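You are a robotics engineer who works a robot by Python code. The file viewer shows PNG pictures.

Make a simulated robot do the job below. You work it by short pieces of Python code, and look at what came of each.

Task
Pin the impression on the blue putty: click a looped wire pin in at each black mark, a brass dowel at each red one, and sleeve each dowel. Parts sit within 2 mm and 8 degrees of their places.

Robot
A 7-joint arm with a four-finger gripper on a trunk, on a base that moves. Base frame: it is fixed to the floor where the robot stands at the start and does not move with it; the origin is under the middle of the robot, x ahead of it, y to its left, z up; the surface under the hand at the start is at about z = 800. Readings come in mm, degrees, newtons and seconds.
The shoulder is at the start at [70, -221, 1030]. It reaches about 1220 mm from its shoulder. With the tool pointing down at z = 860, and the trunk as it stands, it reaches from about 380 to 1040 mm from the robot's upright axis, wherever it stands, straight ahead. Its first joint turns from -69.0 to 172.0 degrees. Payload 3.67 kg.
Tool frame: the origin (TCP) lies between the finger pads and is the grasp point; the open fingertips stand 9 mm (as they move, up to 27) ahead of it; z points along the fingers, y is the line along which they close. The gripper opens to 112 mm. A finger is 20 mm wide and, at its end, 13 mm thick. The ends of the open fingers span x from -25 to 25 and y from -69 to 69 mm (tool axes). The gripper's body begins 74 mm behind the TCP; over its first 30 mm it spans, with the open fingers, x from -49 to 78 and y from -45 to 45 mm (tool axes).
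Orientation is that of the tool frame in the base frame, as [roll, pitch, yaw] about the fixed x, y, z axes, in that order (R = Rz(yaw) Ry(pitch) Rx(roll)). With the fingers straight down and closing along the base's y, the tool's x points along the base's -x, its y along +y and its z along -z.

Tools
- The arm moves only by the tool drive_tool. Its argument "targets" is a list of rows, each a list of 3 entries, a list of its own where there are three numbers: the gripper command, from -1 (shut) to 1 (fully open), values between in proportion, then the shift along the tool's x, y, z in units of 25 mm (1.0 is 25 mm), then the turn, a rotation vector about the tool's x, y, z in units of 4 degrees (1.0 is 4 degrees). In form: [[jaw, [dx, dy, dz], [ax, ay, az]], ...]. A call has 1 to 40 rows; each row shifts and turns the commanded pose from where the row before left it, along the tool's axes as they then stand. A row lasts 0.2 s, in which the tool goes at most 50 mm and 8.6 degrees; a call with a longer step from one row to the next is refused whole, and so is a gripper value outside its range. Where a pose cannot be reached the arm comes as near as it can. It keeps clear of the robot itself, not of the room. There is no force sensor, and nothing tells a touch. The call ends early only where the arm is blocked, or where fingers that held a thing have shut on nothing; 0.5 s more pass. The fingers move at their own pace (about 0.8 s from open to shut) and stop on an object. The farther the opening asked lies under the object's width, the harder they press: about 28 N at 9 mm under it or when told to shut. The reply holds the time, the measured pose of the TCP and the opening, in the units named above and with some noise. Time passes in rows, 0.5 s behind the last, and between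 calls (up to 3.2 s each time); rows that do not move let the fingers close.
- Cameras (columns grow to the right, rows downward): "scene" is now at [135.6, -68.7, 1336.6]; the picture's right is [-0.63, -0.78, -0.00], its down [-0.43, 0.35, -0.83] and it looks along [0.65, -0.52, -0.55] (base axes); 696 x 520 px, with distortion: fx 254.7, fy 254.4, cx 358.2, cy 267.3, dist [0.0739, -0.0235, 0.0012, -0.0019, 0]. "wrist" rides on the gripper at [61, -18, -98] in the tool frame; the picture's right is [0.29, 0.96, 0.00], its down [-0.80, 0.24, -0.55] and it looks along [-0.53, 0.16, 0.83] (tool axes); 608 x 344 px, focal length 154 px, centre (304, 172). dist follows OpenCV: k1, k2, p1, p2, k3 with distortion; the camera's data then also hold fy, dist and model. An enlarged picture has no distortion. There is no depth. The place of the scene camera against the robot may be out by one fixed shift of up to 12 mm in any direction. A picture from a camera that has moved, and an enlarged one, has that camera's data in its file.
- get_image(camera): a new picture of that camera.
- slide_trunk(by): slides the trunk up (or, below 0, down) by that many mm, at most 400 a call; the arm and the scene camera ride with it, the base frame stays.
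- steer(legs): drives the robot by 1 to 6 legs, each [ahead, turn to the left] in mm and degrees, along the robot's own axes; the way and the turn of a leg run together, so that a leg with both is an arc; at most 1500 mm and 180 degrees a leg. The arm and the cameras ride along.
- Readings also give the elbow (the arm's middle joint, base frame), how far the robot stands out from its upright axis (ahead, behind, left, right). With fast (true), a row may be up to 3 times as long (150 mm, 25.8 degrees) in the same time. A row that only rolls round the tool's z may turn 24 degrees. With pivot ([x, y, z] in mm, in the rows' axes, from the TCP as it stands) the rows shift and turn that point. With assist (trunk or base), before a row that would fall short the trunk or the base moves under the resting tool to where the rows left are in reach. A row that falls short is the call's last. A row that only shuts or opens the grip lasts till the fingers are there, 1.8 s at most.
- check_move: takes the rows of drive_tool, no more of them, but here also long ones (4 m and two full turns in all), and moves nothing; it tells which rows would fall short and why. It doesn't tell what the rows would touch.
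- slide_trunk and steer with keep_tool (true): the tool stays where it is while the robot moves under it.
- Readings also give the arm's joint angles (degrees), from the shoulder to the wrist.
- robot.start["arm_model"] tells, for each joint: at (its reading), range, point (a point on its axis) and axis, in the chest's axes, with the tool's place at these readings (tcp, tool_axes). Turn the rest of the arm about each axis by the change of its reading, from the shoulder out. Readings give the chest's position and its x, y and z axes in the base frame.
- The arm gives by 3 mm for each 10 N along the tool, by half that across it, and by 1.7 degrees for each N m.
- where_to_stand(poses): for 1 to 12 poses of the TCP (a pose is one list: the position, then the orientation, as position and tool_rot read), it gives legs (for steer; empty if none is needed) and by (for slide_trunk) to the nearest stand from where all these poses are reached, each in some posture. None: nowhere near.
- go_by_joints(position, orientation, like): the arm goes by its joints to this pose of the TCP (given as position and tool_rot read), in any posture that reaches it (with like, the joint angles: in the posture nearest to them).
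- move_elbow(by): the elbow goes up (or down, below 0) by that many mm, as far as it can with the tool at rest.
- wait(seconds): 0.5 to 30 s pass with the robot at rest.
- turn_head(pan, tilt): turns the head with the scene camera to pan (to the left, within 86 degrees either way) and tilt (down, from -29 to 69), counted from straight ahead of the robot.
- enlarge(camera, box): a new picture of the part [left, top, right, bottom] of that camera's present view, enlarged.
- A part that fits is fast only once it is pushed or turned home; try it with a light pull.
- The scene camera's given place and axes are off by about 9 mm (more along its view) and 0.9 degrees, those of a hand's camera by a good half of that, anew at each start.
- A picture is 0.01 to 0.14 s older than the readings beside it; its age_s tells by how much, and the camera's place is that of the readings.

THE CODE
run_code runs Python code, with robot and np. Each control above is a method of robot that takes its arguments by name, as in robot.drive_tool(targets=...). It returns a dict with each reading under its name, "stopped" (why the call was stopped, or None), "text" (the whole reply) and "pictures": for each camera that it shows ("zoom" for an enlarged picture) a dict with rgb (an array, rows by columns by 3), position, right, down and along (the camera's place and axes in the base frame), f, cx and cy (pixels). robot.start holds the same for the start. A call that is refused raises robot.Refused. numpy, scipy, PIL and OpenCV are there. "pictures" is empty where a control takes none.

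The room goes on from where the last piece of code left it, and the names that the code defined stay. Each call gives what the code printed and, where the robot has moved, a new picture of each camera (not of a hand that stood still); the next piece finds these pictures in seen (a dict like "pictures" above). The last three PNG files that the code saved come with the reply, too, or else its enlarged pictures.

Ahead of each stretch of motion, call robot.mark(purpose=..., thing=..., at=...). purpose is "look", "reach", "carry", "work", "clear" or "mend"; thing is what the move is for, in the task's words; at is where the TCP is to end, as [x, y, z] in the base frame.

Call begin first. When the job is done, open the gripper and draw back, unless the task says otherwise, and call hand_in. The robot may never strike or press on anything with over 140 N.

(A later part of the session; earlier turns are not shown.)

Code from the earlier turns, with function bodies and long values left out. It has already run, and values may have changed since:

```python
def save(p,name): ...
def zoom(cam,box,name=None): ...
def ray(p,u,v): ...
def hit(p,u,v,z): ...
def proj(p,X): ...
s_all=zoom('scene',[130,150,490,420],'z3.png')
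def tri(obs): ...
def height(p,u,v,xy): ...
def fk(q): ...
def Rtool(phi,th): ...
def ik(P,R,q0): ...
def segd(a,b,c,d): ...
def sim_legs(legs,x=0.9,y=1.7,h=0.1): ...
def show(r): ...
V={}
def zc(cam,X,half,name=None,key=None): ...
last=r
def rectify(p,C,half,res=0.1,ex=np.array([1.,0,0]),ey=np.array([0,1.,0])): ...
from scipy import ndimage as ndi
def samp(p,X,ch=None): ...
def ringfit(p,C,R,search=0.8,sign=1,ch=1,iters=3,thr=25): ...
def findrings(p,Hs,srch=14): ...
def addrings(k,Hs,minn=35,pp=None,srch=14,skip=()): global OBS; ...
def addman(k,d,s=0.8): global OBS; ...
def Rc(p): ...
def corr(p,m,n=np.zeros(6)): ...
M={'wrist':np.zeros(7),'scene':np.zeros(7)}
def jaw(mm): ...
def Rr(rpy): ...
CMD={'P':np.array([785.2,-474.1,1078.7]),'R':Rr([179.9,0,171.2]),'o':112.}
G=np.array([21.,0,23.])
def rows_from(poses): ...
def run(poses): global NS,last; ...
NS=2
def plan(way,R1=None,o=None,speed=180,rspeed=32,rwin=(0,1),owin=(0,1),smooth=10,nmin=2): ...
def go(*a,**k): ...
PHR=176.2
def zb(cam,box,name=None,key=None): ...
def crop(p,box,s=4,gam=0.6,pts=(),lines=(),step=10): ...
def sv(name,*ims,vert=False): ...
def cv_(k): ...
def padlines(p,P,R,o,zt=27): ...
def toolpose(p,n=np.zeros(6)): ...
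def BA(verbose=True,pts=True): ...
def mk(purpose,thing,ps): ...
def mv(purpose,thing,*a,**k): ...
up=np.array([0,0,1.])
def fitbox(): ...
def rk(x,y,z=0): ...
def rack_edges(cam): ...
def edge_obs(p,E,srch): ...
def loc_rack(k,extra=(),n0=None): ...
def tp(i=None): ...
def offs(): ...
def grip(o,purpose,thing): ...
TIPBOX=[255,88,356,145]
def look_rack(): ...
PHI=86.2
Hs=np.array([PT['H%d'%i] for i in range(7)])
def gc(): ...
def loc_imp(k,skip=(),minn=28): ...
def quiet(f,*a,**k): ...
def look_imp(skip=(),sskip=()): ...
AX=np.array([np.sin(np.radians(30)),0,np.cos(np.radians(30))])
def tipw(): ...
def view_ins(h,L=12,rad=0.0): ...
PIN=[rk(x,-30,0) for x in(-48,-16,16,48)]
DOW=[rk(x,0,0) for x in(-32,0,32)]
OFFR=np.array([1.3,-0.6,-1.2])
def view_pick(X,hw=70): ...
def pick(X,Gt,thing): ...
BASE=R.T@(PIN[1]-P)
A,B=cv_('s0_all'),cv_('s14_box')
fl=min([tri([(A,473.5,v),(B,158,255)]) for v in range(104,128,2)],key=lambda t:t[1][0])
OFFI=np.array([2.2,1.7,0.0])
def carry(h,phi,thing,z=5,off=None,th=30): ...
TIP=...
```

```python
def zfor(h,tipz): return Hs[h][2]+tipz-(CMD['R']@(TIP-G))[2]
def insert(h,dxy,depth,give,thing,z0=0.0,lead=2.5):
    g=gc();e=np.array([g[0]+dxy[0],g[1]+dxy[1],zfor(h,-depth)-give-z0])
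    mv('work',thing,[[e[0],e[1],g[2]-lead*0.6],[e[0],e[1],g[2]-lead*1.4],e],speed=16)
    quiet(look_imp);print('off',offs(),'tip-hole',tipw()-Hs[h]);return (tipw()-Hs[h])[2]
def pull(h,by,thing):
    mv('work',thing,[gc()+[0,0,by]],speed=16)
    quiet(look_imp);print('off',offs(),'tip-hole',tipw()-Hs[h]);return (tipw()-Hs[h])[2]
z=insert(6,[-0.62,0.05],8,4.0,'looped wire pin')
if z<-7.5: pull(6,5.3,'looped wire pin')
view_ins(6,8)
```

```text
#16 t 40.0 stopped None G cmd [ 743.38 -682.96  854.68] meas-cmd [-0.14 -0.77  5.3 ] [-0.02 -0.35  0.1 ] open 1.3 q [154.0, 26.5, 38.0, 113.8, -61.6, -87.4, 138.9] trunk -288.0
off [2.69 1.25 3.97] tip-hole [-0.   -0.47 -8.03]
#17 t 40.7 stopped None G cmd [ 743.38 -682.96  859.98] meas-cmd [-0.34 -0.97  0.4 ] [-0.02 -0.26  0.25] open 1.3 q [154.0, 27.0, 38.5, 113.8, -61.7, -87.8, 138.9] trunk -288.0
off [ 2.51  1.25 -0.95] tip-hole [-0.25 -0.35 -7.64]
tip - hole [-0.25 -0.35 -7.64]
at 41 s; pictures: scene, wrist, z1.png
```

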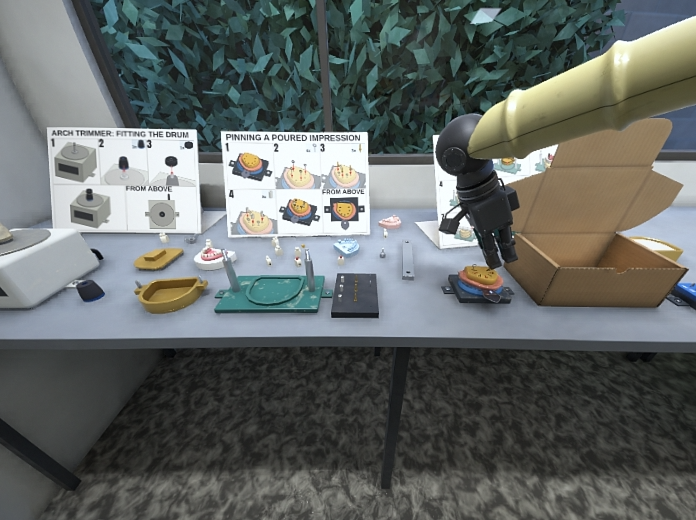

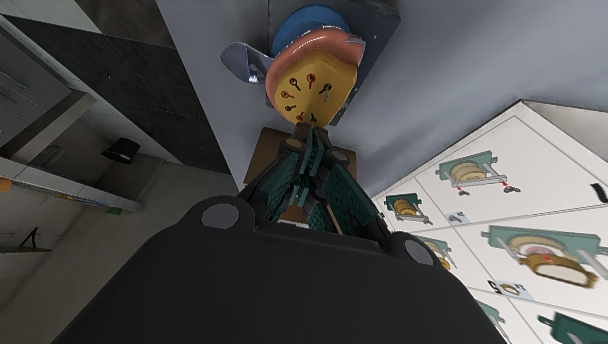

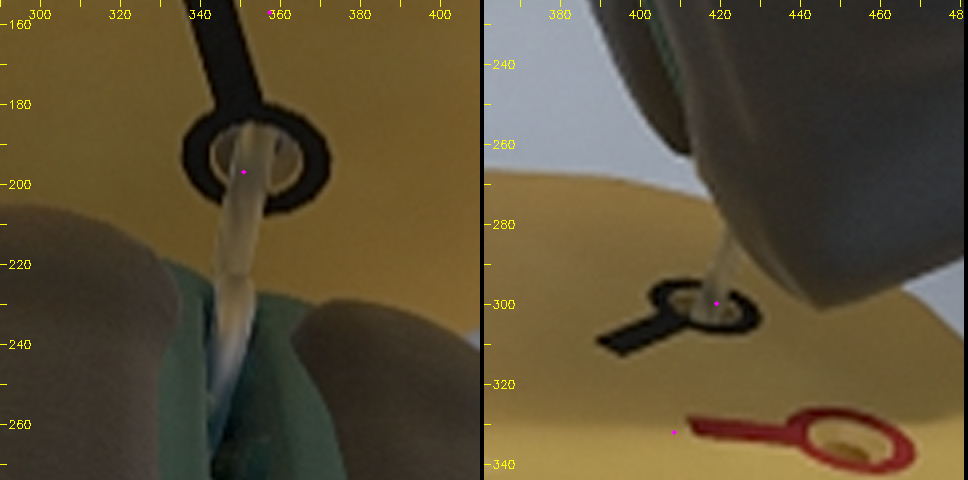

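```python
def release(h,o,thing):
    grip(o,'clear',thing);quiet(look_imp);print('after release off',offs())
release(6,11,'looped wire pin')
view_ins(6,8)
```

```text
#18 t 41.9 stopped None G cmd [ 743.38 -682.96  859.98] meas-cmd [ 0.06 -1.57 -0.4 ] [-0.08  0.27  0.05] open 10.9 q [153.9, 26.8, 38.4, 113.6, -61.4, -88.1, 138.6] trunk -288.0
after release off [ 2.04  0.69 -0.46]
tip - hole [-0.82 -0.95 -7.16]
at 42 s; pictures: scene, wrist, z1.png
```

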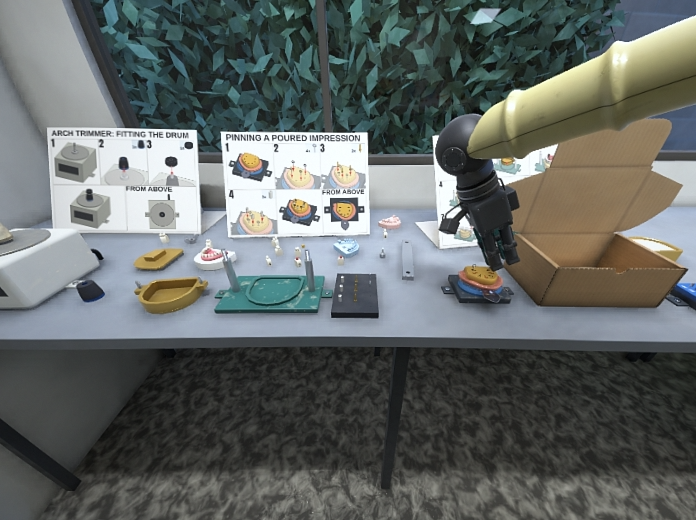

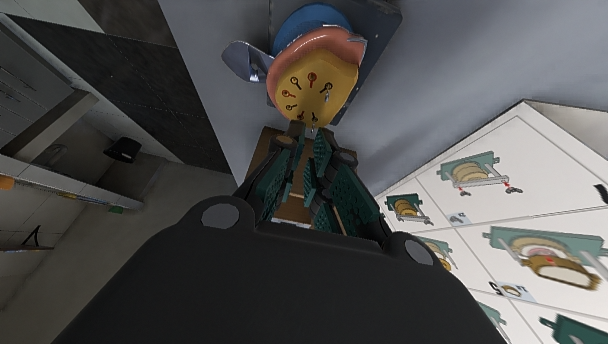

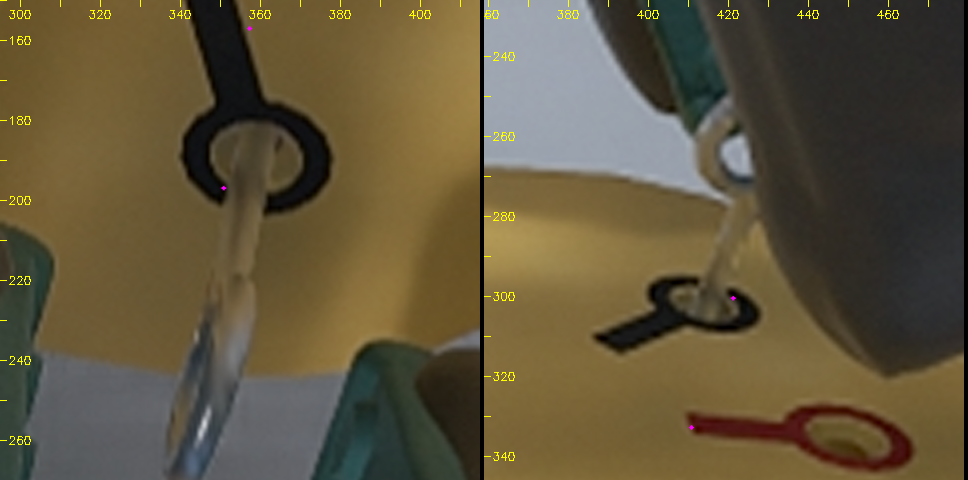

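```python
def fetch(X,Gt,phi,thing,o=None,th=30,z=14):
    R1=Rtool(phi,th);g=gc();tgt=np.array(X)+[0,0,z]-R1@(np.array(Gt)-G)-OFFR
    mv('reach',thing,[g+[0,0,42],[tgt[0],tgt[1],892],tgt],R1,o,rwin=(0.17,0.9),rspeed=40,nmin=13,owin=(0.3,1))
    look_rack()
OFFR=np.array([1.4,-0.55,-0.9])
fetch(PIN[2]+[0.2,-0.1,11],[22,0,23],PHR,'looped wire pin')
zb('scene',[448,240,516,291],None,'s%d_imp'%NS)
sv('z1.png',*view_pick([PIN[2],PIN[2]+11*up]),crop(V['s%d_imp'%NS],[220,200,480,410],2,0.9,step=20))
pick(PIN[2]+[0.2,-0.1,11],[22,0,23],'looped wire pin')
P,R=tp();BASE=R.T@(PIN[2]-P);print('base in tool',BASE)
sv('z2.png',*view_pick([PIN[2],PIN[2]+11*up]))
```

```text
#19 t 46.2 stopped None G cmd [ 747.75 -434.91  839.34] meas-cmd [ 1.28 -0.14 -0.45] [-0.27 -0.08  0.05] open 10.9 q [143.8, 25.6, 62.7, 124.2, -80.2, -62.7, 86.8] trunk -288.0
w19_rack n [ 0.02  0.57 -1.73 -0.   -0.01  0.02] inl 67 / 68 med 0.36
s19_rack n [ 0.41 -0.05 -0.89 -0.03 -0.03  0.04] inl 223 / 223 med 0.39
off [ 1.77  0.3  -1.3 ]
#20 t 47.4 stopped None G cmd [ 747.37 -435.77  825.74] meas-cmd [0.35 0.91 0.05] [-0.34  0.12  0.  ] open 1.5 q [143.4, 25.1, 61.8, 124.9, -81.4, -61.8, 88.1] trunk -288.0
w20_rack n [ 4.15  1.38 -1.13 -0.   -0.01  0.02] inl 61 / 66 med 0.46
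s20_rack n [ 0.53 -0.12 -0.88 -0.03 -0.02  0.03] inl 211 / 213 med 0.37
off [ 6.33  0.48 -0.72]
base in tool [31.89 -0.33 30.68]
at 47 s; pictures: scene, wrist, z1.png, z2.png
```

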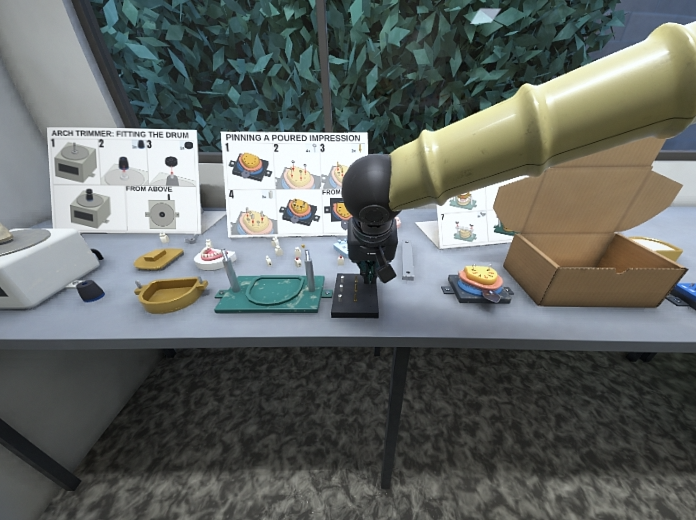

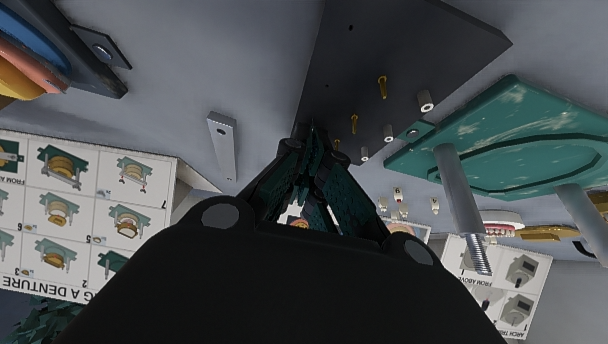

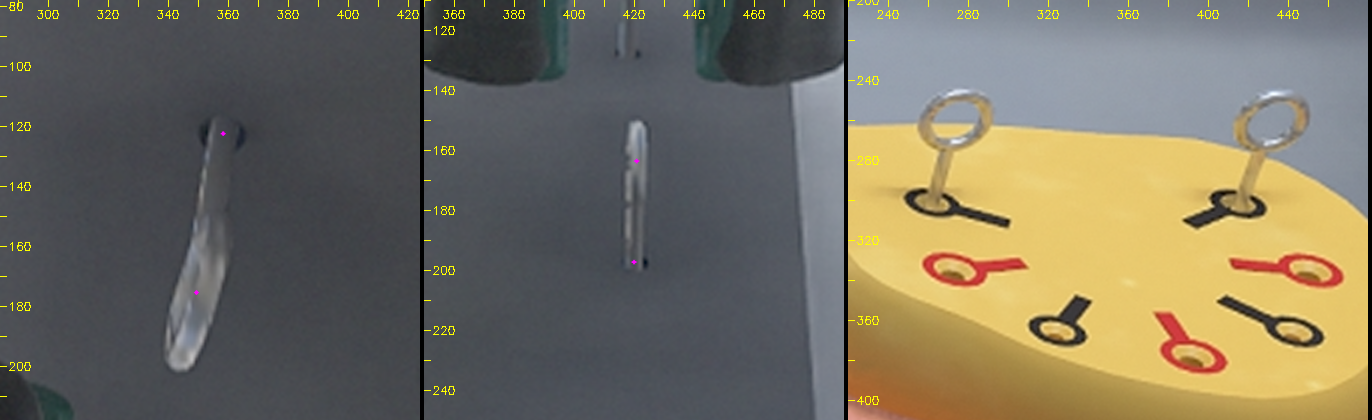

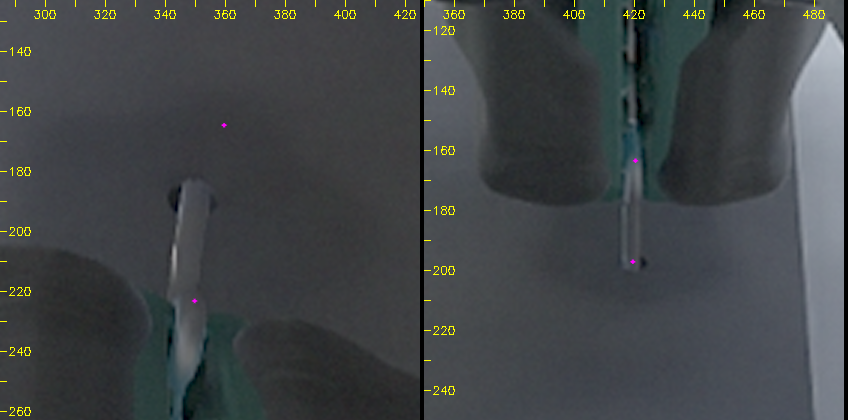

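```python
loc_rack('w20_rack',extra=[('w20_tip',PIN[2],349,189)]*3)
P,R=tp();BASE=R.T@(PIN[2]-P);print('base in tool',BASE,offs())
TIP=BASE+6.95*AX;TIP[1]=0
OFFI=np.array([2.1,1.4,-0.2])
carry(2,PHI,'looped wire pin');look_imp();view_ins(2,8)
```

```text
w20_rack n [-0.56  1.73 -1.16 -0.   -0.01  0.02] inl 73 / 78 med 0.41
base in tool [27.78 -0.37 33.01] [ 1.62  0.84 -0.74]
#21 t 51.9 stopped None G cmd [ 722.73 -653.9   872.51] meas-cmd [-0.48  0.98  1.07] [-0.22 -0.25  0.25] open 1.5 q [155.4, 25.5, 40.6, 115.5, -58.9, -88.8, 141.1] trunk -288.0
w21_imp [(2.65, 49), (3.01, 56), (2.66, 54), (2.99, 55), None, None, (2.64, 22)]
  n [ 1.08  0.76 -1.06 -0.    0.01  0.02] rings 4 rms 0.42
s21_imp [(2.67, 48), (3.01, 53), (2.66, 54), (3.02, 54), (2.67, 54), (3.02, 53), (2.66, 43)]
  n [ 0.04  0.03 -0.01  0.   -0.    0.  ] rings 7 rms 0.21
off [ 2.36  1.49 -0.26]
tip - hole [0.34 0.   4.94]
at 52 s; pictures: scene, wrist, z1.png
```

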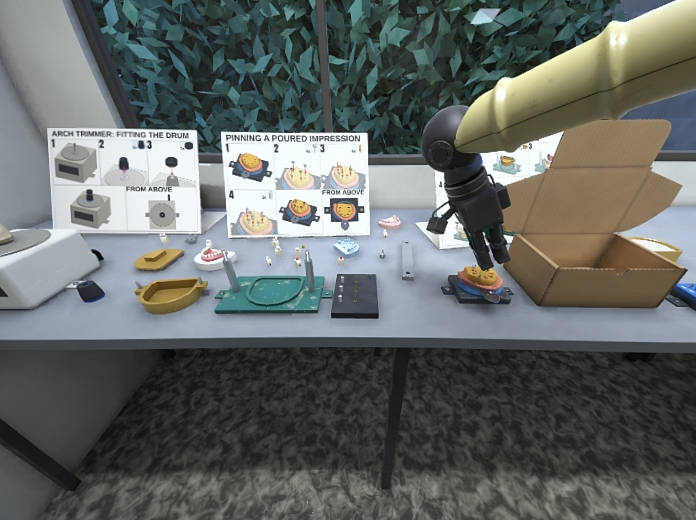

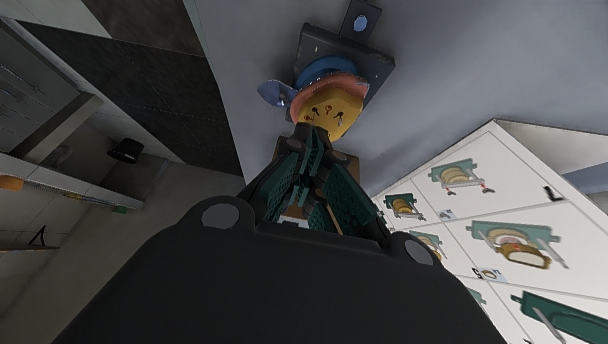

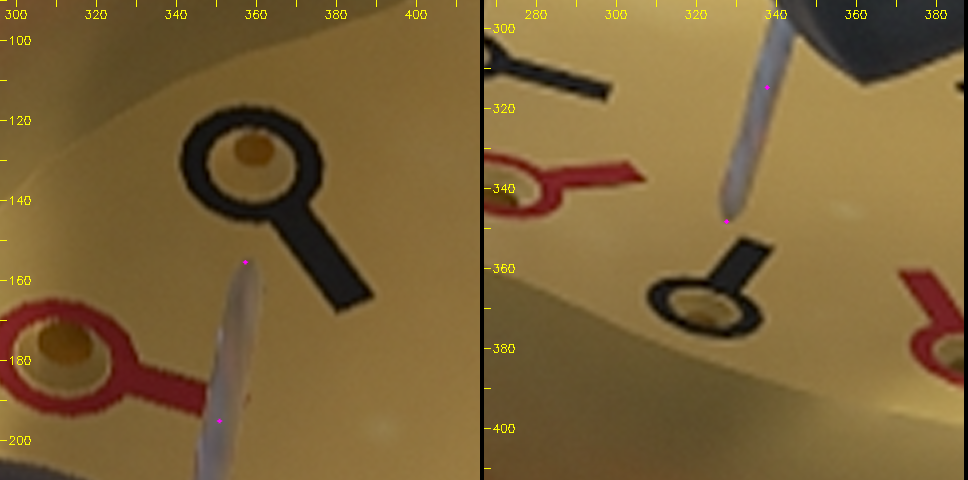

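```python
look_imp();view_ins(2,8)
```

```text
w21_imp [(2.65, 49), (3.01, 56), (2.66, 54), (2.99, 55), None, None, (2.64, 22)]
  n [ 1.08  0.76 -1.06 -0.    0.01  0.02] rings 4 rms 0.41
s21_imp [(2.66, 48), (3.01, 53), (2.66, 54), (3.02, 54), (2.67, 54), (3.02, 54), (2.65, 44)]
  n [ 0.04  0.03 -0.01  0.   -0.    0.  ] rings 7 rms 0.22
off [ 2.36  1.49 -0.26]
tip - hole [0.34 0.   4.94]
at 52 s; pictures: z1.png
```

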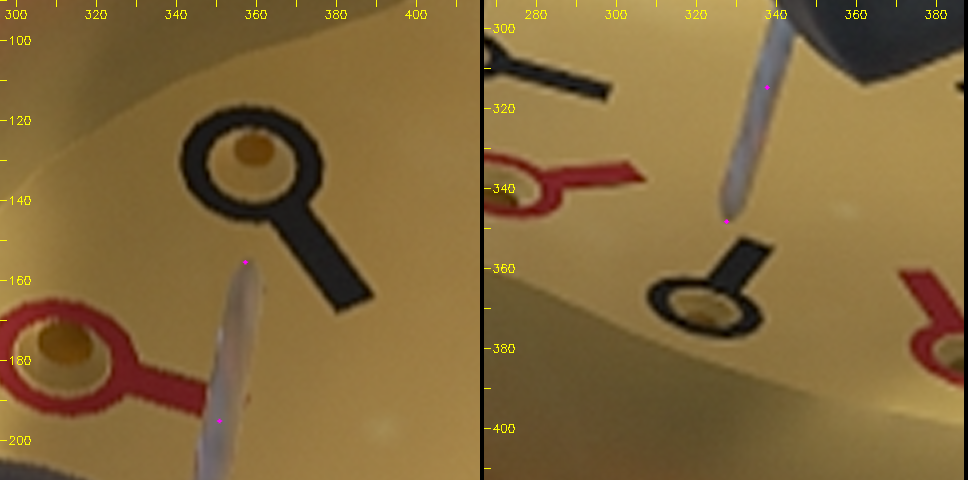

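```python
z=insert(2,[-0.3,0.1],8,4.0,'looped wire pin',lead=3)
if z<-7.5: pull(2,5.6,'looped wire pin')
view_ins(2,8)
```

```text
#22 t 53.7 stopped None G cmd [ 722.43 -653.8   855.31] meas-cmd [0.12 1.98 5.47] [-0.33 -0.41  0.25] open 1.5 q [155.0, 25.2, 39.9, 116.4, -59.5, -87.2, 141.9] trunk -288.0
off [2.07 1.45 3.76] tip-hole [-0.15  0.08 -8.24]
#23 t 54.3 stopped None G cmd [ 722.43 -653.8   860.91] meas-cmd [ 0.32  1.88 -0.03] [-0.12 -0.25  0.35] open 1.5 q [154.8, 25.6, 40.4, 116.3, -59.6, -87.8, 142.0] trunk -288.0
off [ 2.15  1.41 -1.82] tip-hole [-0.13  0.06 -8.23]
tip - hole [-0.13  0.06 -8.23]
at 54 s; pictures: scene, wrist, z1.png
```

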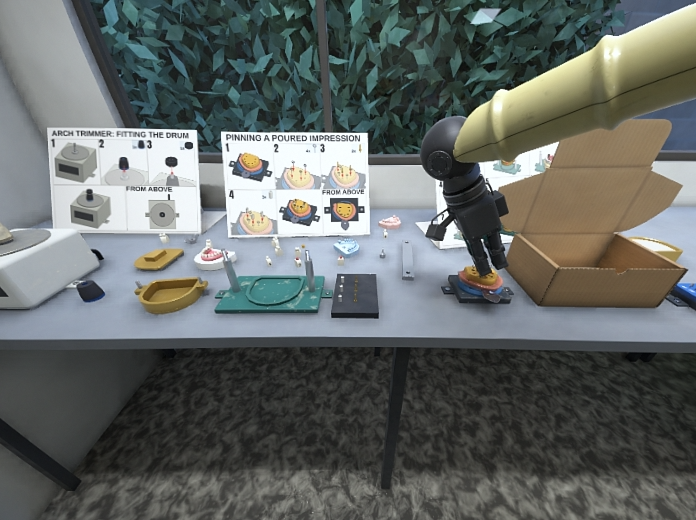

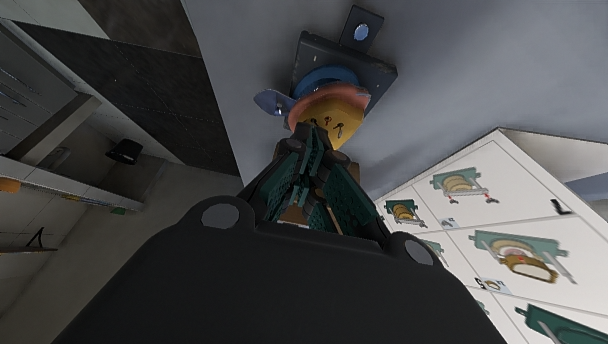

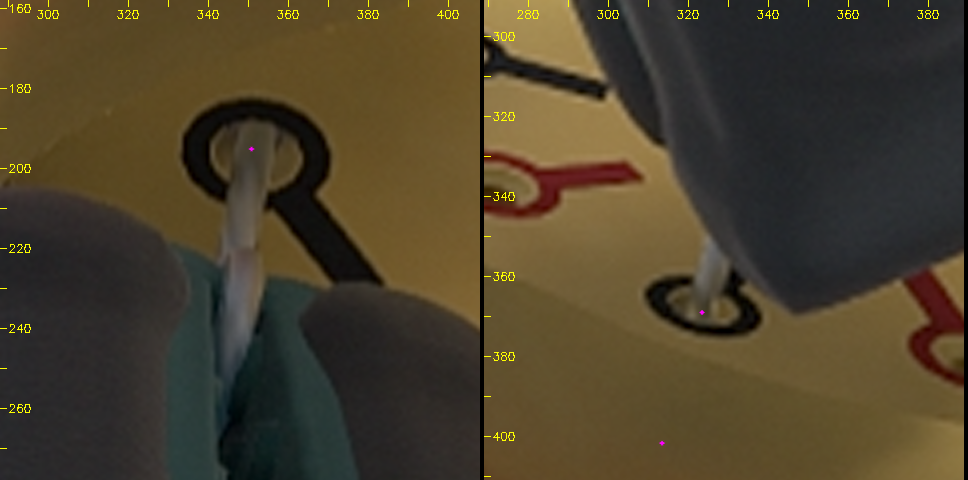

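```python
EMPTY=[PIN[0],PIN[1],PIN[2]]
def blob(p,X,r=1.0,srch=5):
    im,g=rectify(p,X,srch+3,0.1);I=im.mean(2)
    if (I==0).mean()>0.02: return None
    D=ndi.gaussian_filter(I,18*r)-ndi.gaussian_filter(I,6*r);m=np.hypot(*np.meshgrid(g,g))<srch
    j,i=np.unravel_index(np.where(m,D,-99).argmax(),D.shape)
    return proj(p,X+[g[i],g[j],0]) if D[j,i]>3 else None
def look_rack():
    k='w%d_rack'%NS
    zb('wrist',[240,20,490,161],None,k);zb('wrist',TIPBOX,None,'w%d_tip'%NS);zb('scene',[318,262,404,326],None,'s%d_rack'%NS)
    ex=[]
    for X in EMPTY:
        b=blob(corr(V[k],M['wrist']),X)
        if b is not None: ex+=[(k,X,*b)]*4
    print('holes',len(ex)//4,end=' ');loc_rack(k,ex);quiet(loc_rack,'s%d_rack'%NS);print('off',offs())
release(2,9,'looped wire pin')
fetch(PIN[3]+[0.2,-0.1,11],[22,0,23],PHR,'looped wire pin')
zb('scene',[448,240,516,291],None,'s%d_imp'%NS)
sv('z1.png',*view_pick([PIN[3],PIN[3]+11*up]),crop(V['s%d_imp'%NS],[220,200,480,410],2,0.9,step=20))
```

```text
#24 t 55.0 stopped None G cmd [ 722.43 -653.8   860.91] meas-cmd [ 0.32  1.58 -0.33] [-0.12 -0.25  0.35] open 7.9 q [154.7, 25.6, 40.4, 116.3, -59.6, -87.8, 142.0] trunk -288.0
after release off [ 2.19  1.02 -2.02]
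#25 t 59.3 stopped None G cmd [ 779.56 -437.01  839.34] meas-cmd [ 0.97  0.45 -1.15] [-0.09 -0.09 -0.05] open 7.9 q [142.0, 24.9, 62.2, 120.6, -80.9, -62.5, 84.5] trunk -288.0
holes 1 w25_rack n [-0.86  2.   -1.01 -0.   -0.    0.03] inl 103 / 105 med 0.33
off [ 1.24  1.31 -1.04]
at 59 s; pictures: scene, wrist, z1.png
```

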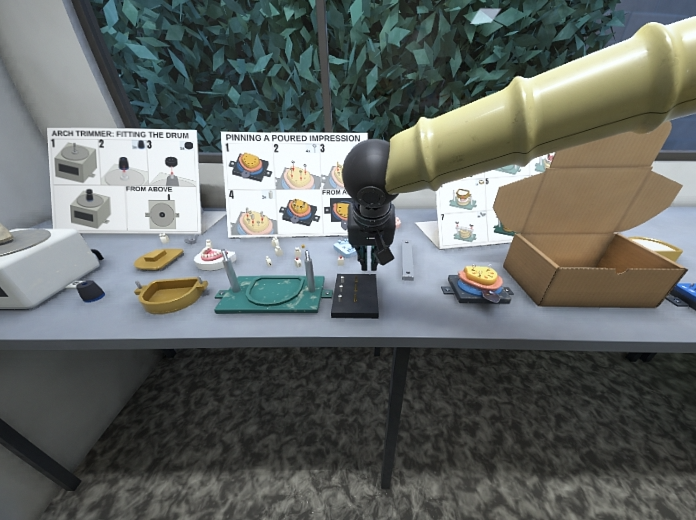

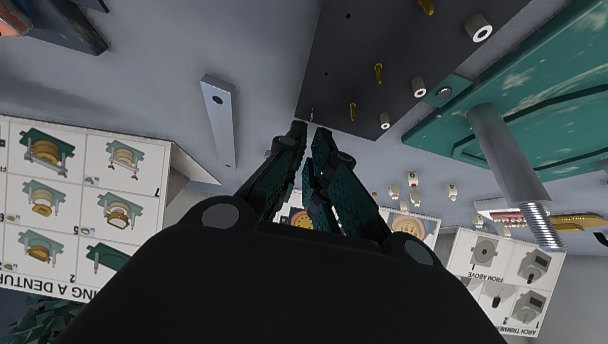

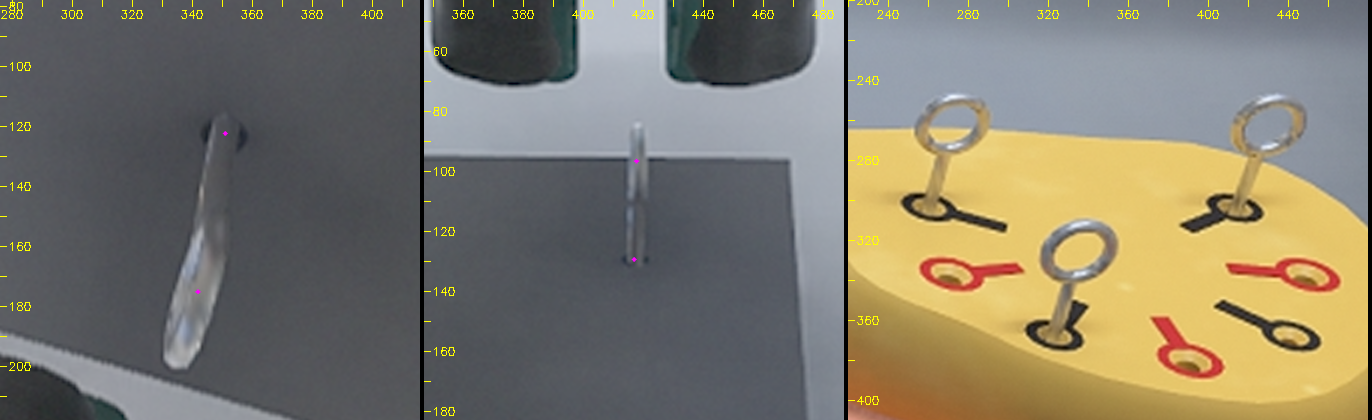

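```python
pick(PIN[3]+[0.2,-0.05,11],[22,0,23],'looped wire pin')
P,R=tp();BASE=R.T@(PIN[3]-P);print('base in tool',BASE)
sv('z2.png',*view_pick([PIN[3],PIN[3]+11*up]))
if np.linalg.norm(BASE-[27.7,0,32.5])<1.5 and 0.8<last['opening']<2:
    TIP=BASE+6.95*AX;TIP[1]=0;EMPTY.append(PIN[3])
    OFFI=np.array([2.3,1.4,-0.4])
    carry(4,PHI,'looped wire pin');look_imp();view_ins(4,8)
    card=zb('scene',[222,150,346,243],'z3.png')
```

```text
#26 t 60.8 stopped None G cmd [ 779.73 -438.81  825.48] meas-cmd [0.4  0.96 0.01] [-0.09 -0.09 -0.05] open 0.9 q [141.0, 25.0, 61.8, 121.4, -82.5, -62.1, 85.7] trunk -288.0
holes 1 w26_rack n [-0.13  1.54 -0.84 -0.01 -0.    0.01] inl 82 / 87 med 0.36
off [ 0.84  1.17 -0.29]
base in tool [27.71  0.22 33.27]
#27 t 65.5 stopped None G cmd [ 721.17 -677.02  872.89] meas-cmd [ 0.97 -0.3  -0.71] [-0.22 -0.25  0.15] open 0.9 q [155.6, 28.2, 40.0, 116.0, -60.9, -89.7, 140.1] trunk -288.0
w27_imp [(2.67, 50), (3.02, 55), (2.67, 49), (3.01, 54), (2.65, 53), (3.0, 55), (2.65, 48)]
  n [ 1.18  0.28 -0.61 -0.01  0.01  0.  ] rings 7 rms 0.48
s27_imp [(2.67, 50), (3.01, 53), (2.68, 52), (3.02, 54), (2.66, 53), (3.02, 44), (2.67, 48)]
  n [ 0.06  0.06 -0.02  0.   -0.    0.  ] rings 7 rms 0.12
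off [ 1.91  1.14 -0.24]
tip - hole [-0.31 -0.28  5.16]
at 65 s; pictures: scene, wrist, z2.png, z1.png, z3.png
```

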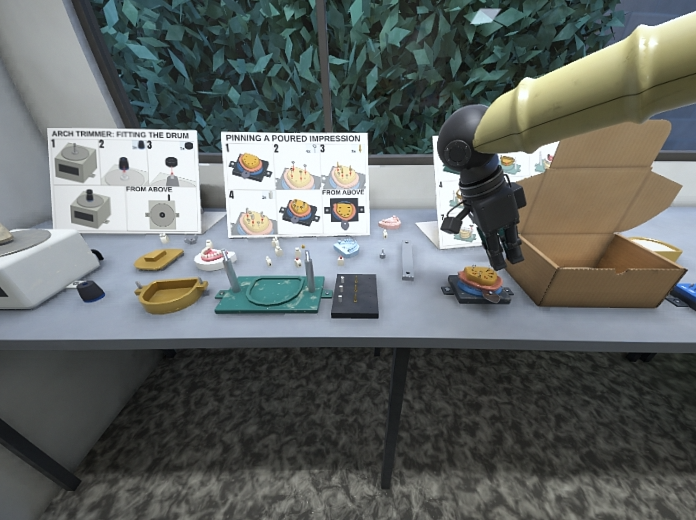

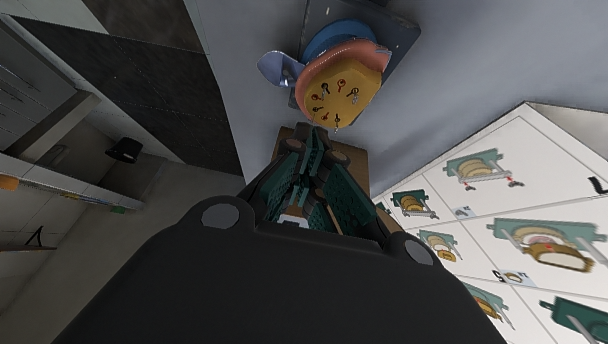

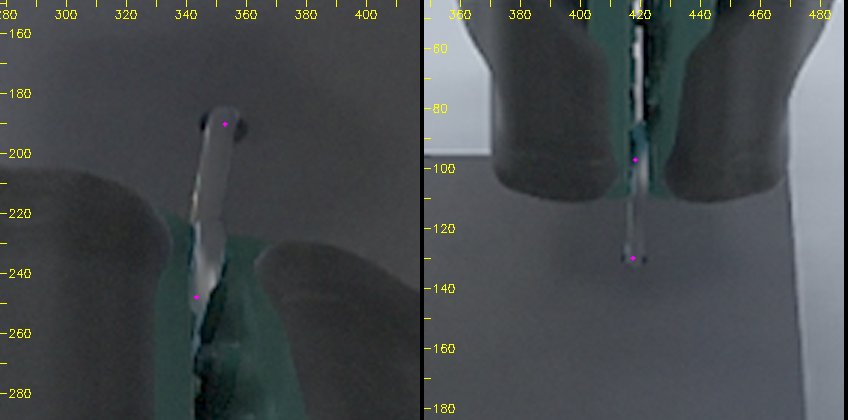

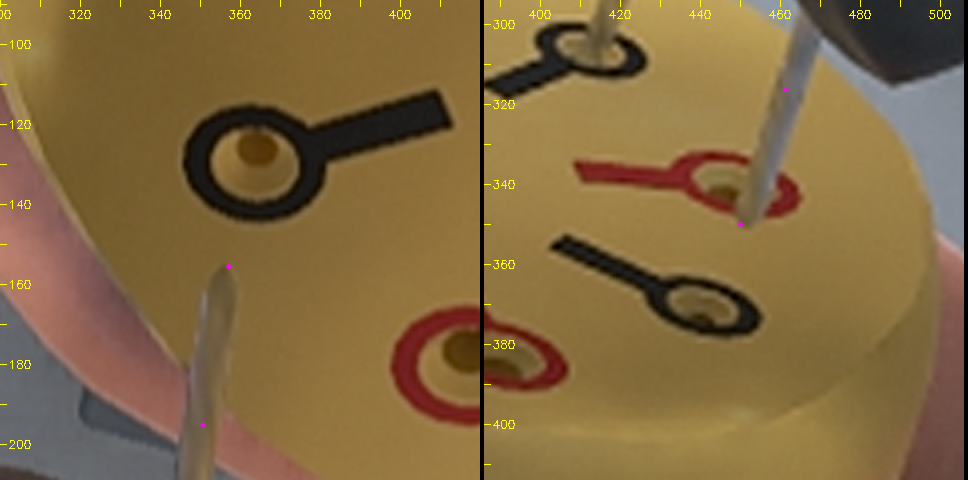

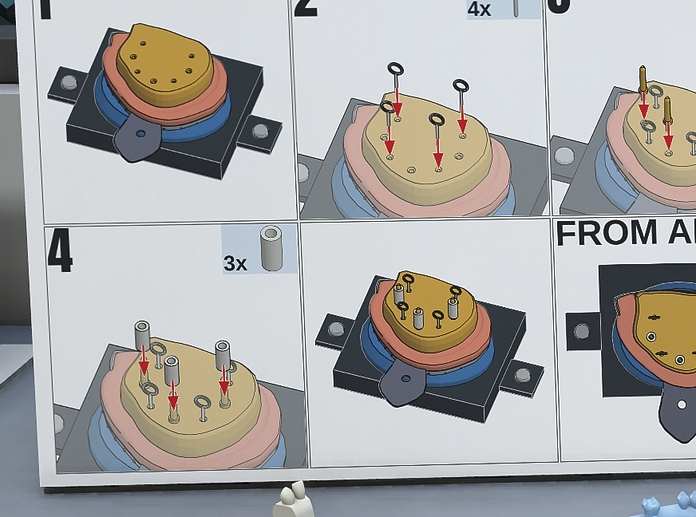

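```python
z=insert(4,[0.5,0.45],8,5.5,'looped wire pin',lead=3)
view_ins(4,8)
c1=zb('scene',[282,193,318,220],None);c2=zb('scene',[240,202,280,232],None);c3=zb('scene',[322,140,370,176],None)
sv('z2.png',crop(c1,[120,60,520,360],1.3,1,step=20),crop(c2,[100,60,500,460],1.3,1,step=20))
sv('z3.png',crop(c3,[0,0,696,517],1,1,step=20))
```

```text
#28 t 67.7 stopped None G cmd [ 721.67 -676.57  853.99] meas-cmd [0.17 1.05 5.89] [-0.23 -0.42  0.15] open 0.9 q [154.8, 28.1, 39.7, 116.7, -61.6, -88.6, 141.2] trunk -288.0
off [1.88 1.31 4.81] tip-hole [ 0.21  0.31 -8.69]
tip - hole [ 0.21  0.31 -8.69]
at 68 s; pictures: scene, wrist, z1.png, z2.png, z3.png
```

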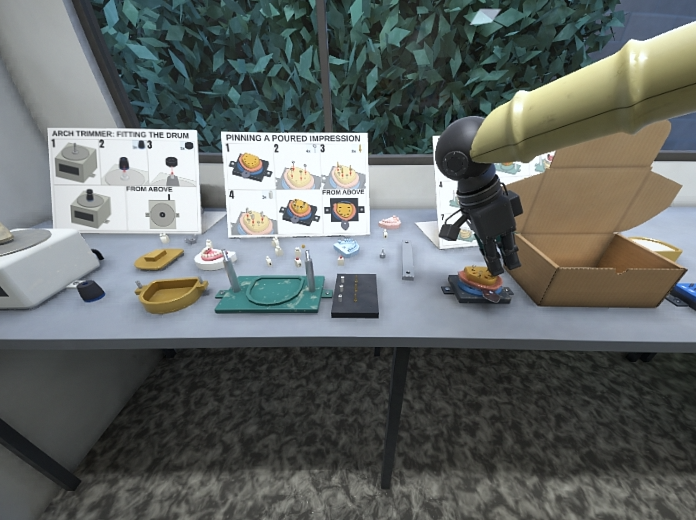

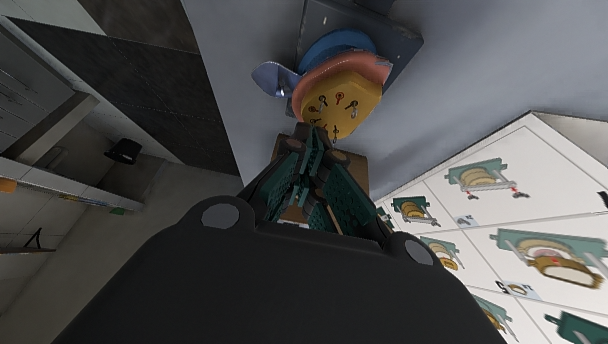

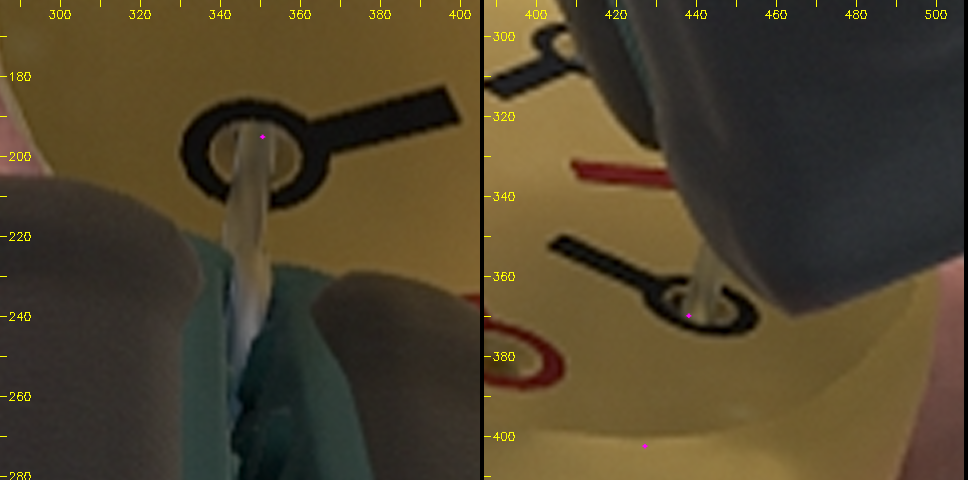

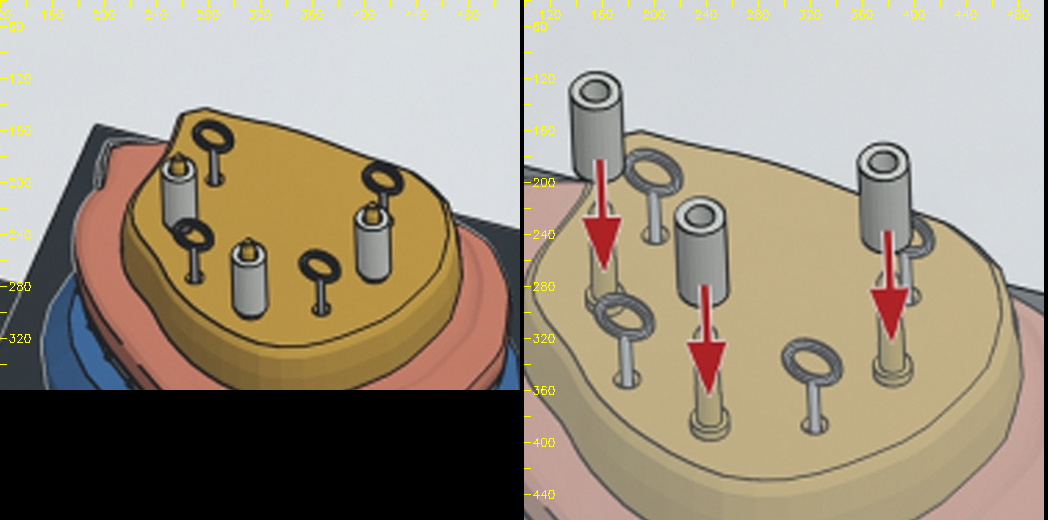

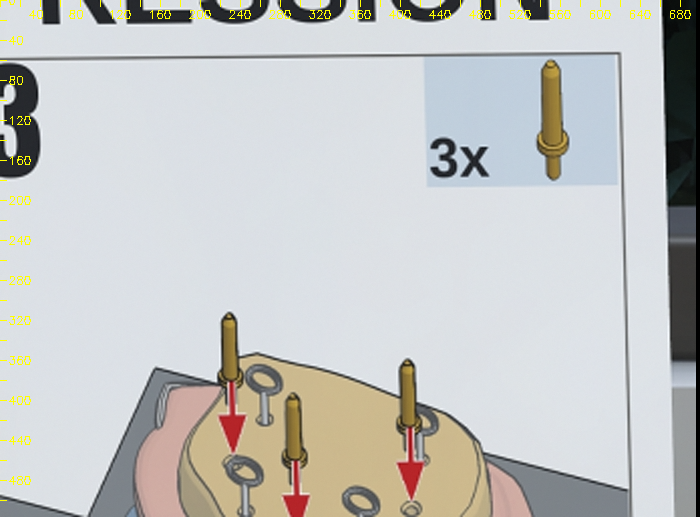

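```python
pull(4,7.4,'looped wire pin')
view_ins(4,8)
```

```text
#29 t 68.6 stopped None G cmd [ 721.67 -676.57  861.39] meas-cmd [ 0.97 -0.15 -1.61] [-0.32 -0.24  0.25] open 0.9 q [154.9, 27.9, 39.6, 116.6, -61.4, -88.7, 140.9] trunk -288.0
off [ 2.25  1.47 -2.01] tip-hole [ 0.51  0.43 -8.12]
tip - hole [ 0.51  0.43 -8.12]
at 69 s; pictures: scene, wrist, z1.png
```

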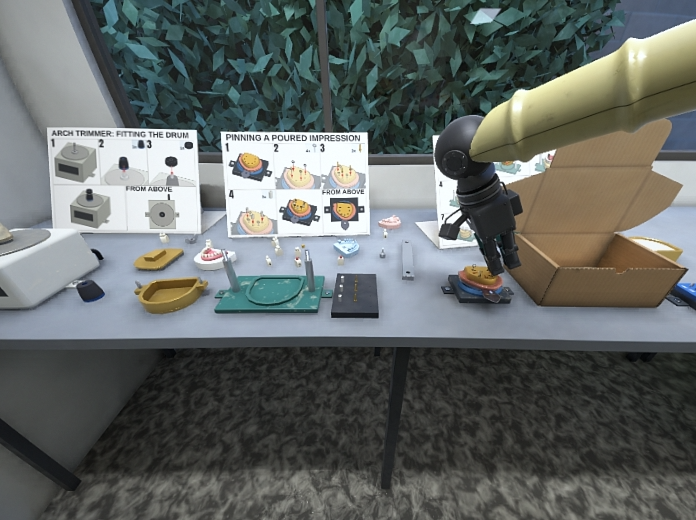

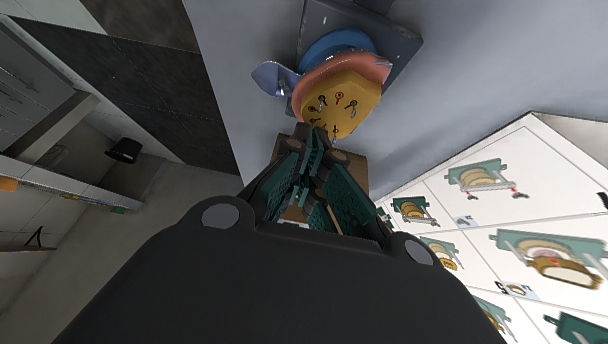

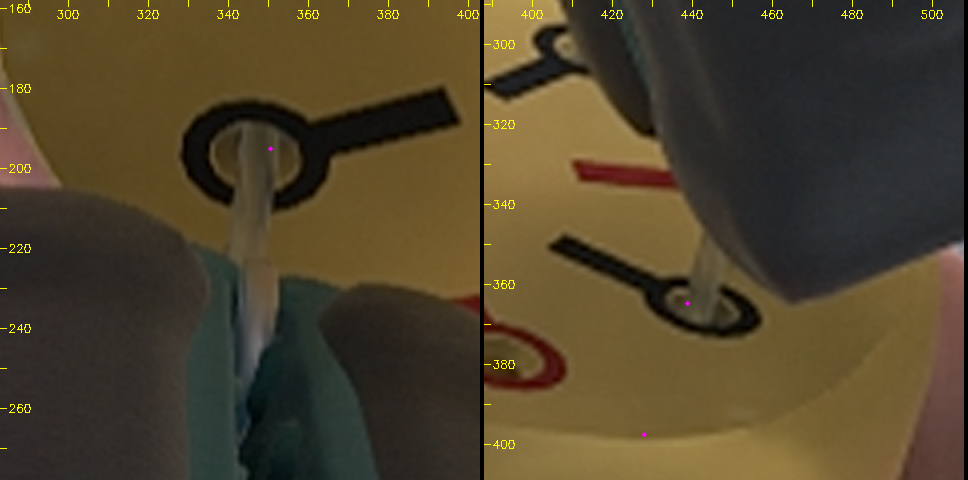

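```python
release(4,9,'looped wire pin')
def loop_lines(p,c,yaw,r=3.5):
    a=np.radians(np.arange(0,361,15));h=np.array([np.cos(np.radians(yaw)),np.sin(np.radians(yaw)),0])
    return proj(p,c+r*(np.cos(a)[:,None]*h+np.sin(a)[:,None]*up))
quiet(loc_imp,'s25_imp')
p=cv_('s25_imp');sv('z1.png',crop(V['s25_imp'],[230,230,470,390],4,0.9,lines=[loop_lines(p,Hs[h]+10*up,PHI) for h in(0,2,6)]))
k='w%d_imp'%NS;p=cv_(k);sv('z2.png',crop(V[k],[240,90,520,344],3,0.7,lines=[loop_lines(p,Hs[h]+10*up,PHI) for h in(0,2,4,6)]))
```

```text
#30 t 69.3 stopped None G cmd [ 721.67 -676.57  861.39] meas-cmd [1.07 1.75 0.59] [-0.22 -0.25  0.25] open 7.9 q [155.0, 27.8, 39.6, 116.4, -61.2, -88.8, 140.8] trunk -288.0
after release off [2.54 2.13 0.14]
at 69 s; pictures: scene, wrist, z1.png, z2.png
```

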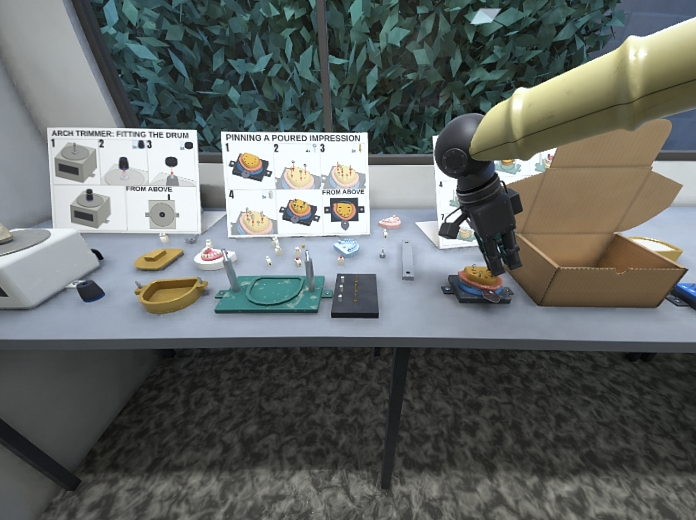

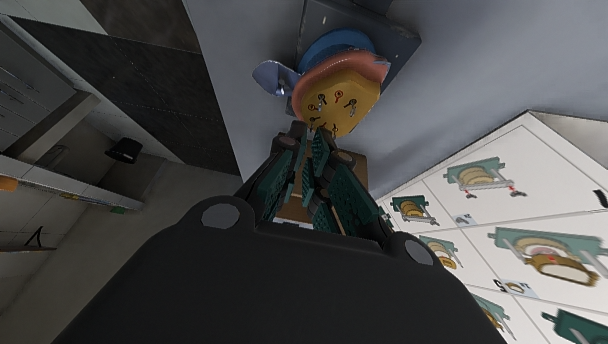

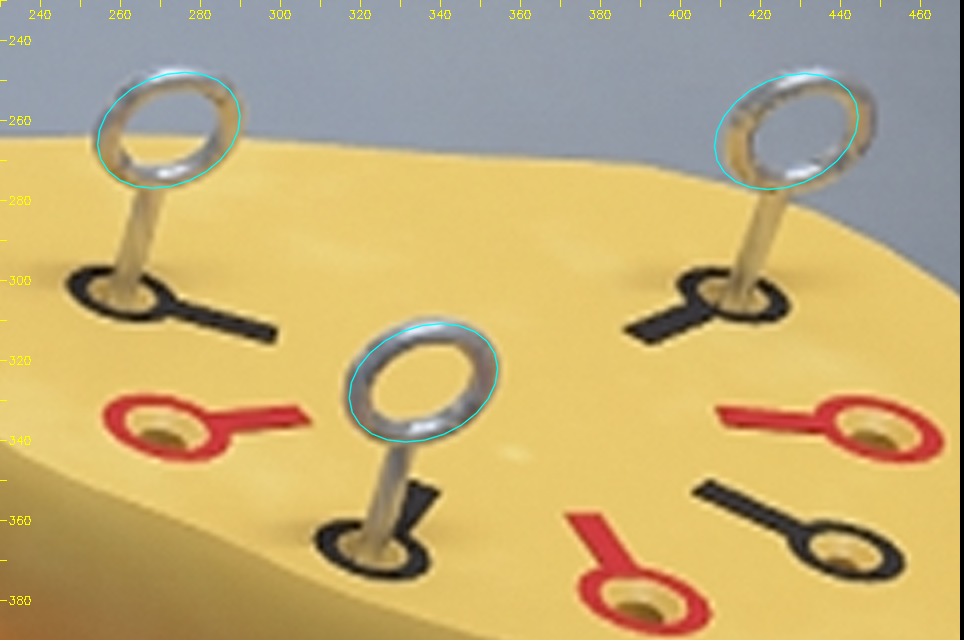

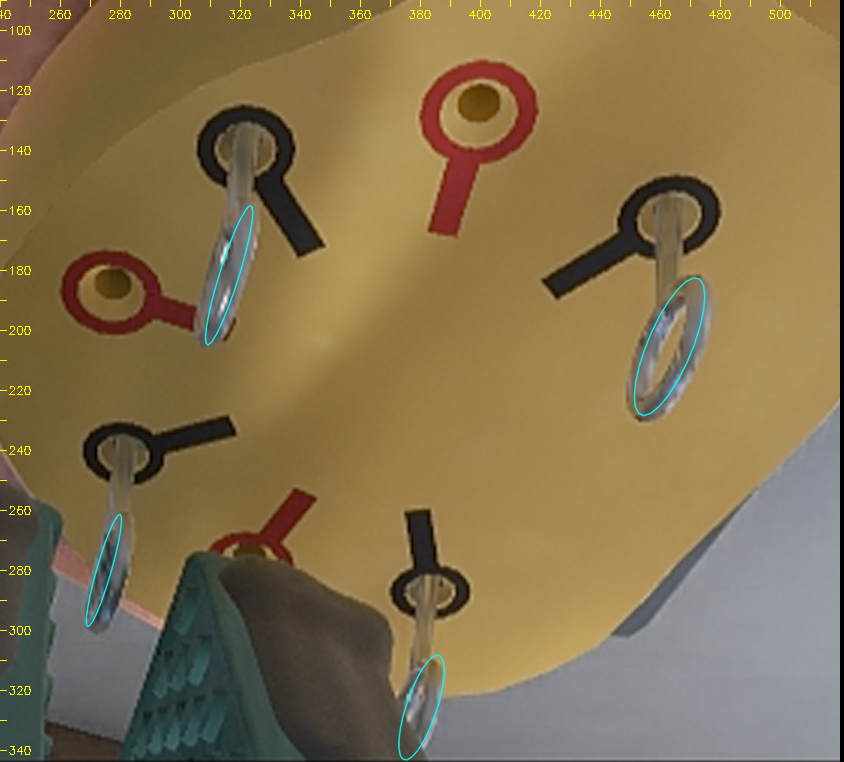

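```python
def obstacles(dow=(),slv=()):
    pts=[];a=np.radians(np.arange(0,360,15));h=np.array([np.cos(np.radians(PHI)),np.sin(np.radians(PHI)),0])
    for i in(0,2,4,6):
        c=Hs[i]+10*up+({6:[-.3,-.7,0],4:[.3,.2,0]}.get(i,[0,0,0]))
        pts+=[(x,0.8,i) for x in c+3.05*(np.cos(a)[:,None]*h+np.sin(a)[:,None]*up)]
    for i in dow: pts+=[(Hs[i]+z*up,1.6,i) for z in np.arange(0,16.6,.5)]
    for i in slv: pts+=[(Hs[i]+[3.3*np.cos(t),3.3*np.sin(t),14.3],0,i) for t in a]
    return pts
def Gaxis(th,depth,side):
    """tool point on the part's axis, 'depth' above the pad corner and 'side' from it"""
    t=np.radians(th);ax=np.array([np.sin(t),0,np.cos(t)]);hx=np.array([np.cos(t),0,-np.sin(t)])
    return np.array([25,0,27.])-side*hx-depth*ax
def clear(h,phi,th,zc_,side,o,obs):
    R=Rtool(phi,th);P=Hs[h]+zc_*up-R@Gaxis(th,0,side);best=(99,None)
    for x,r,i in obs:
        q=np.abs(R.T@(x-P))*[1,1,0]+(R.T@(x-P))*[0,0,1]
        d=np.linalg.norm(q-np.clip(q,[5,0,-18],[25,o/2+13,27]))-r
        best=min(best,(round(float(d),1),i))
    return best
print('dowels')
for h,phis,dw in((3,(76,86,96,106),()),(1,(166,176,186),(3,)),(5,(156,166,176),(1,3))):
    print(h,[(ph,clear(h,ph,30,9,1.5,10,obstacles(dw))) for ph in phis])
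for th,zc_ in((30,8.5),(35,7.5),(38,7)):
    print('sleeves',th,zc_)
    for h,phis,sl in((3,(76,86,96),()),(1,(166,176,186),(3,)),(5,(156,166,176),(1,3))):
        print(h,[(ph,clear(h,ph,th,zc_,1.5,13,obstacles([i for i in(1,3,5) if i!=h],sl))) for ph in phis])
```

```text
dowels
3 [(76, (1.3, 4)), (86, (1.7, 4)), (96, (2.1, 4)), (106, (2.2, 4))]
1 [(166, (2.7, 0)), (176, (2.6, 0)), (186, (2.3, 0))]
5 [(156, (1.7, 6)), (166, (2.2, 6)), (176, (2.4, 6))]
sleeves 30 8.5
3 [(76, (-0.4, 5)), (86, (1.1, 5)), (96, (1.6, 4))]
1 [(166, (2.2, 0)), (176, (2.1, 0)), (186, (1.9, 0))]
5 [(156, (1.3, 6)), (166, (1.7, 6)), (176, (2.0, 6))]
sleeves 35 7.5
3 [(76, (0.4, 5)), (86, (1.5, 4)), (96, (1.9, 4))]
1 [(166, (1.5, 3)), (176, (2.6, 0)), (186, (2.2, 0))]
5 [(156, (1.6, 6)), (166, (2.1, 6)), (176, (2.4, 6))]
sleeves 38 7
3 [(76, (0.9, 5)), (86, (1.8, 4)), (96, (1.7, 2))]
1 [(166, (0.6, 3)), (176, (2.7, 2)), (186, (2.6, 0))]
5 [(156, (1.8, 6)), (166, (2.4, 6)), (176, (2.6, 4))]
at 69 s; pictures: none, as the robot has not moved
```

```python
GD=Gaxis(30,0,1.5);print(GD)
OFFR=np.array([1.4,-0.4,-0.9])
fetch(DOW[0]+9*up,GD,PHR,'brass dowel',o=13,z=16)
zb('scene',[448,240,516,291],None,'s%d_imp'%NS)
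sv('z1.png',*view_pick([DOW[0],DOW[0]+18*up]),crop(V['s%d_imp'%NS],[220,200,500,410],2,0.9,step=20))
```

```text
[23.7   0.   27.75]
#31 t 73.8 stopped None G cmd [ 700.88 -401.94  844.3 ] meas-cmd [ 0.35  0.09 -0.62] [-0.27 -0.08 -0.05] open 12.8 q [144.8, 23.6, 67.2, 127.6, -78.9, -64.9, 92.9] trunk -288.0
holes 3 w31_rack n [-0.62 -1.28 -1.06 -0.02 -0.01  0.02] inl 161 / 184 med 0.28
off [ 1.24 -0.52 -0.66]
at 74 s; pictures: scene, wrist, z1.png
```

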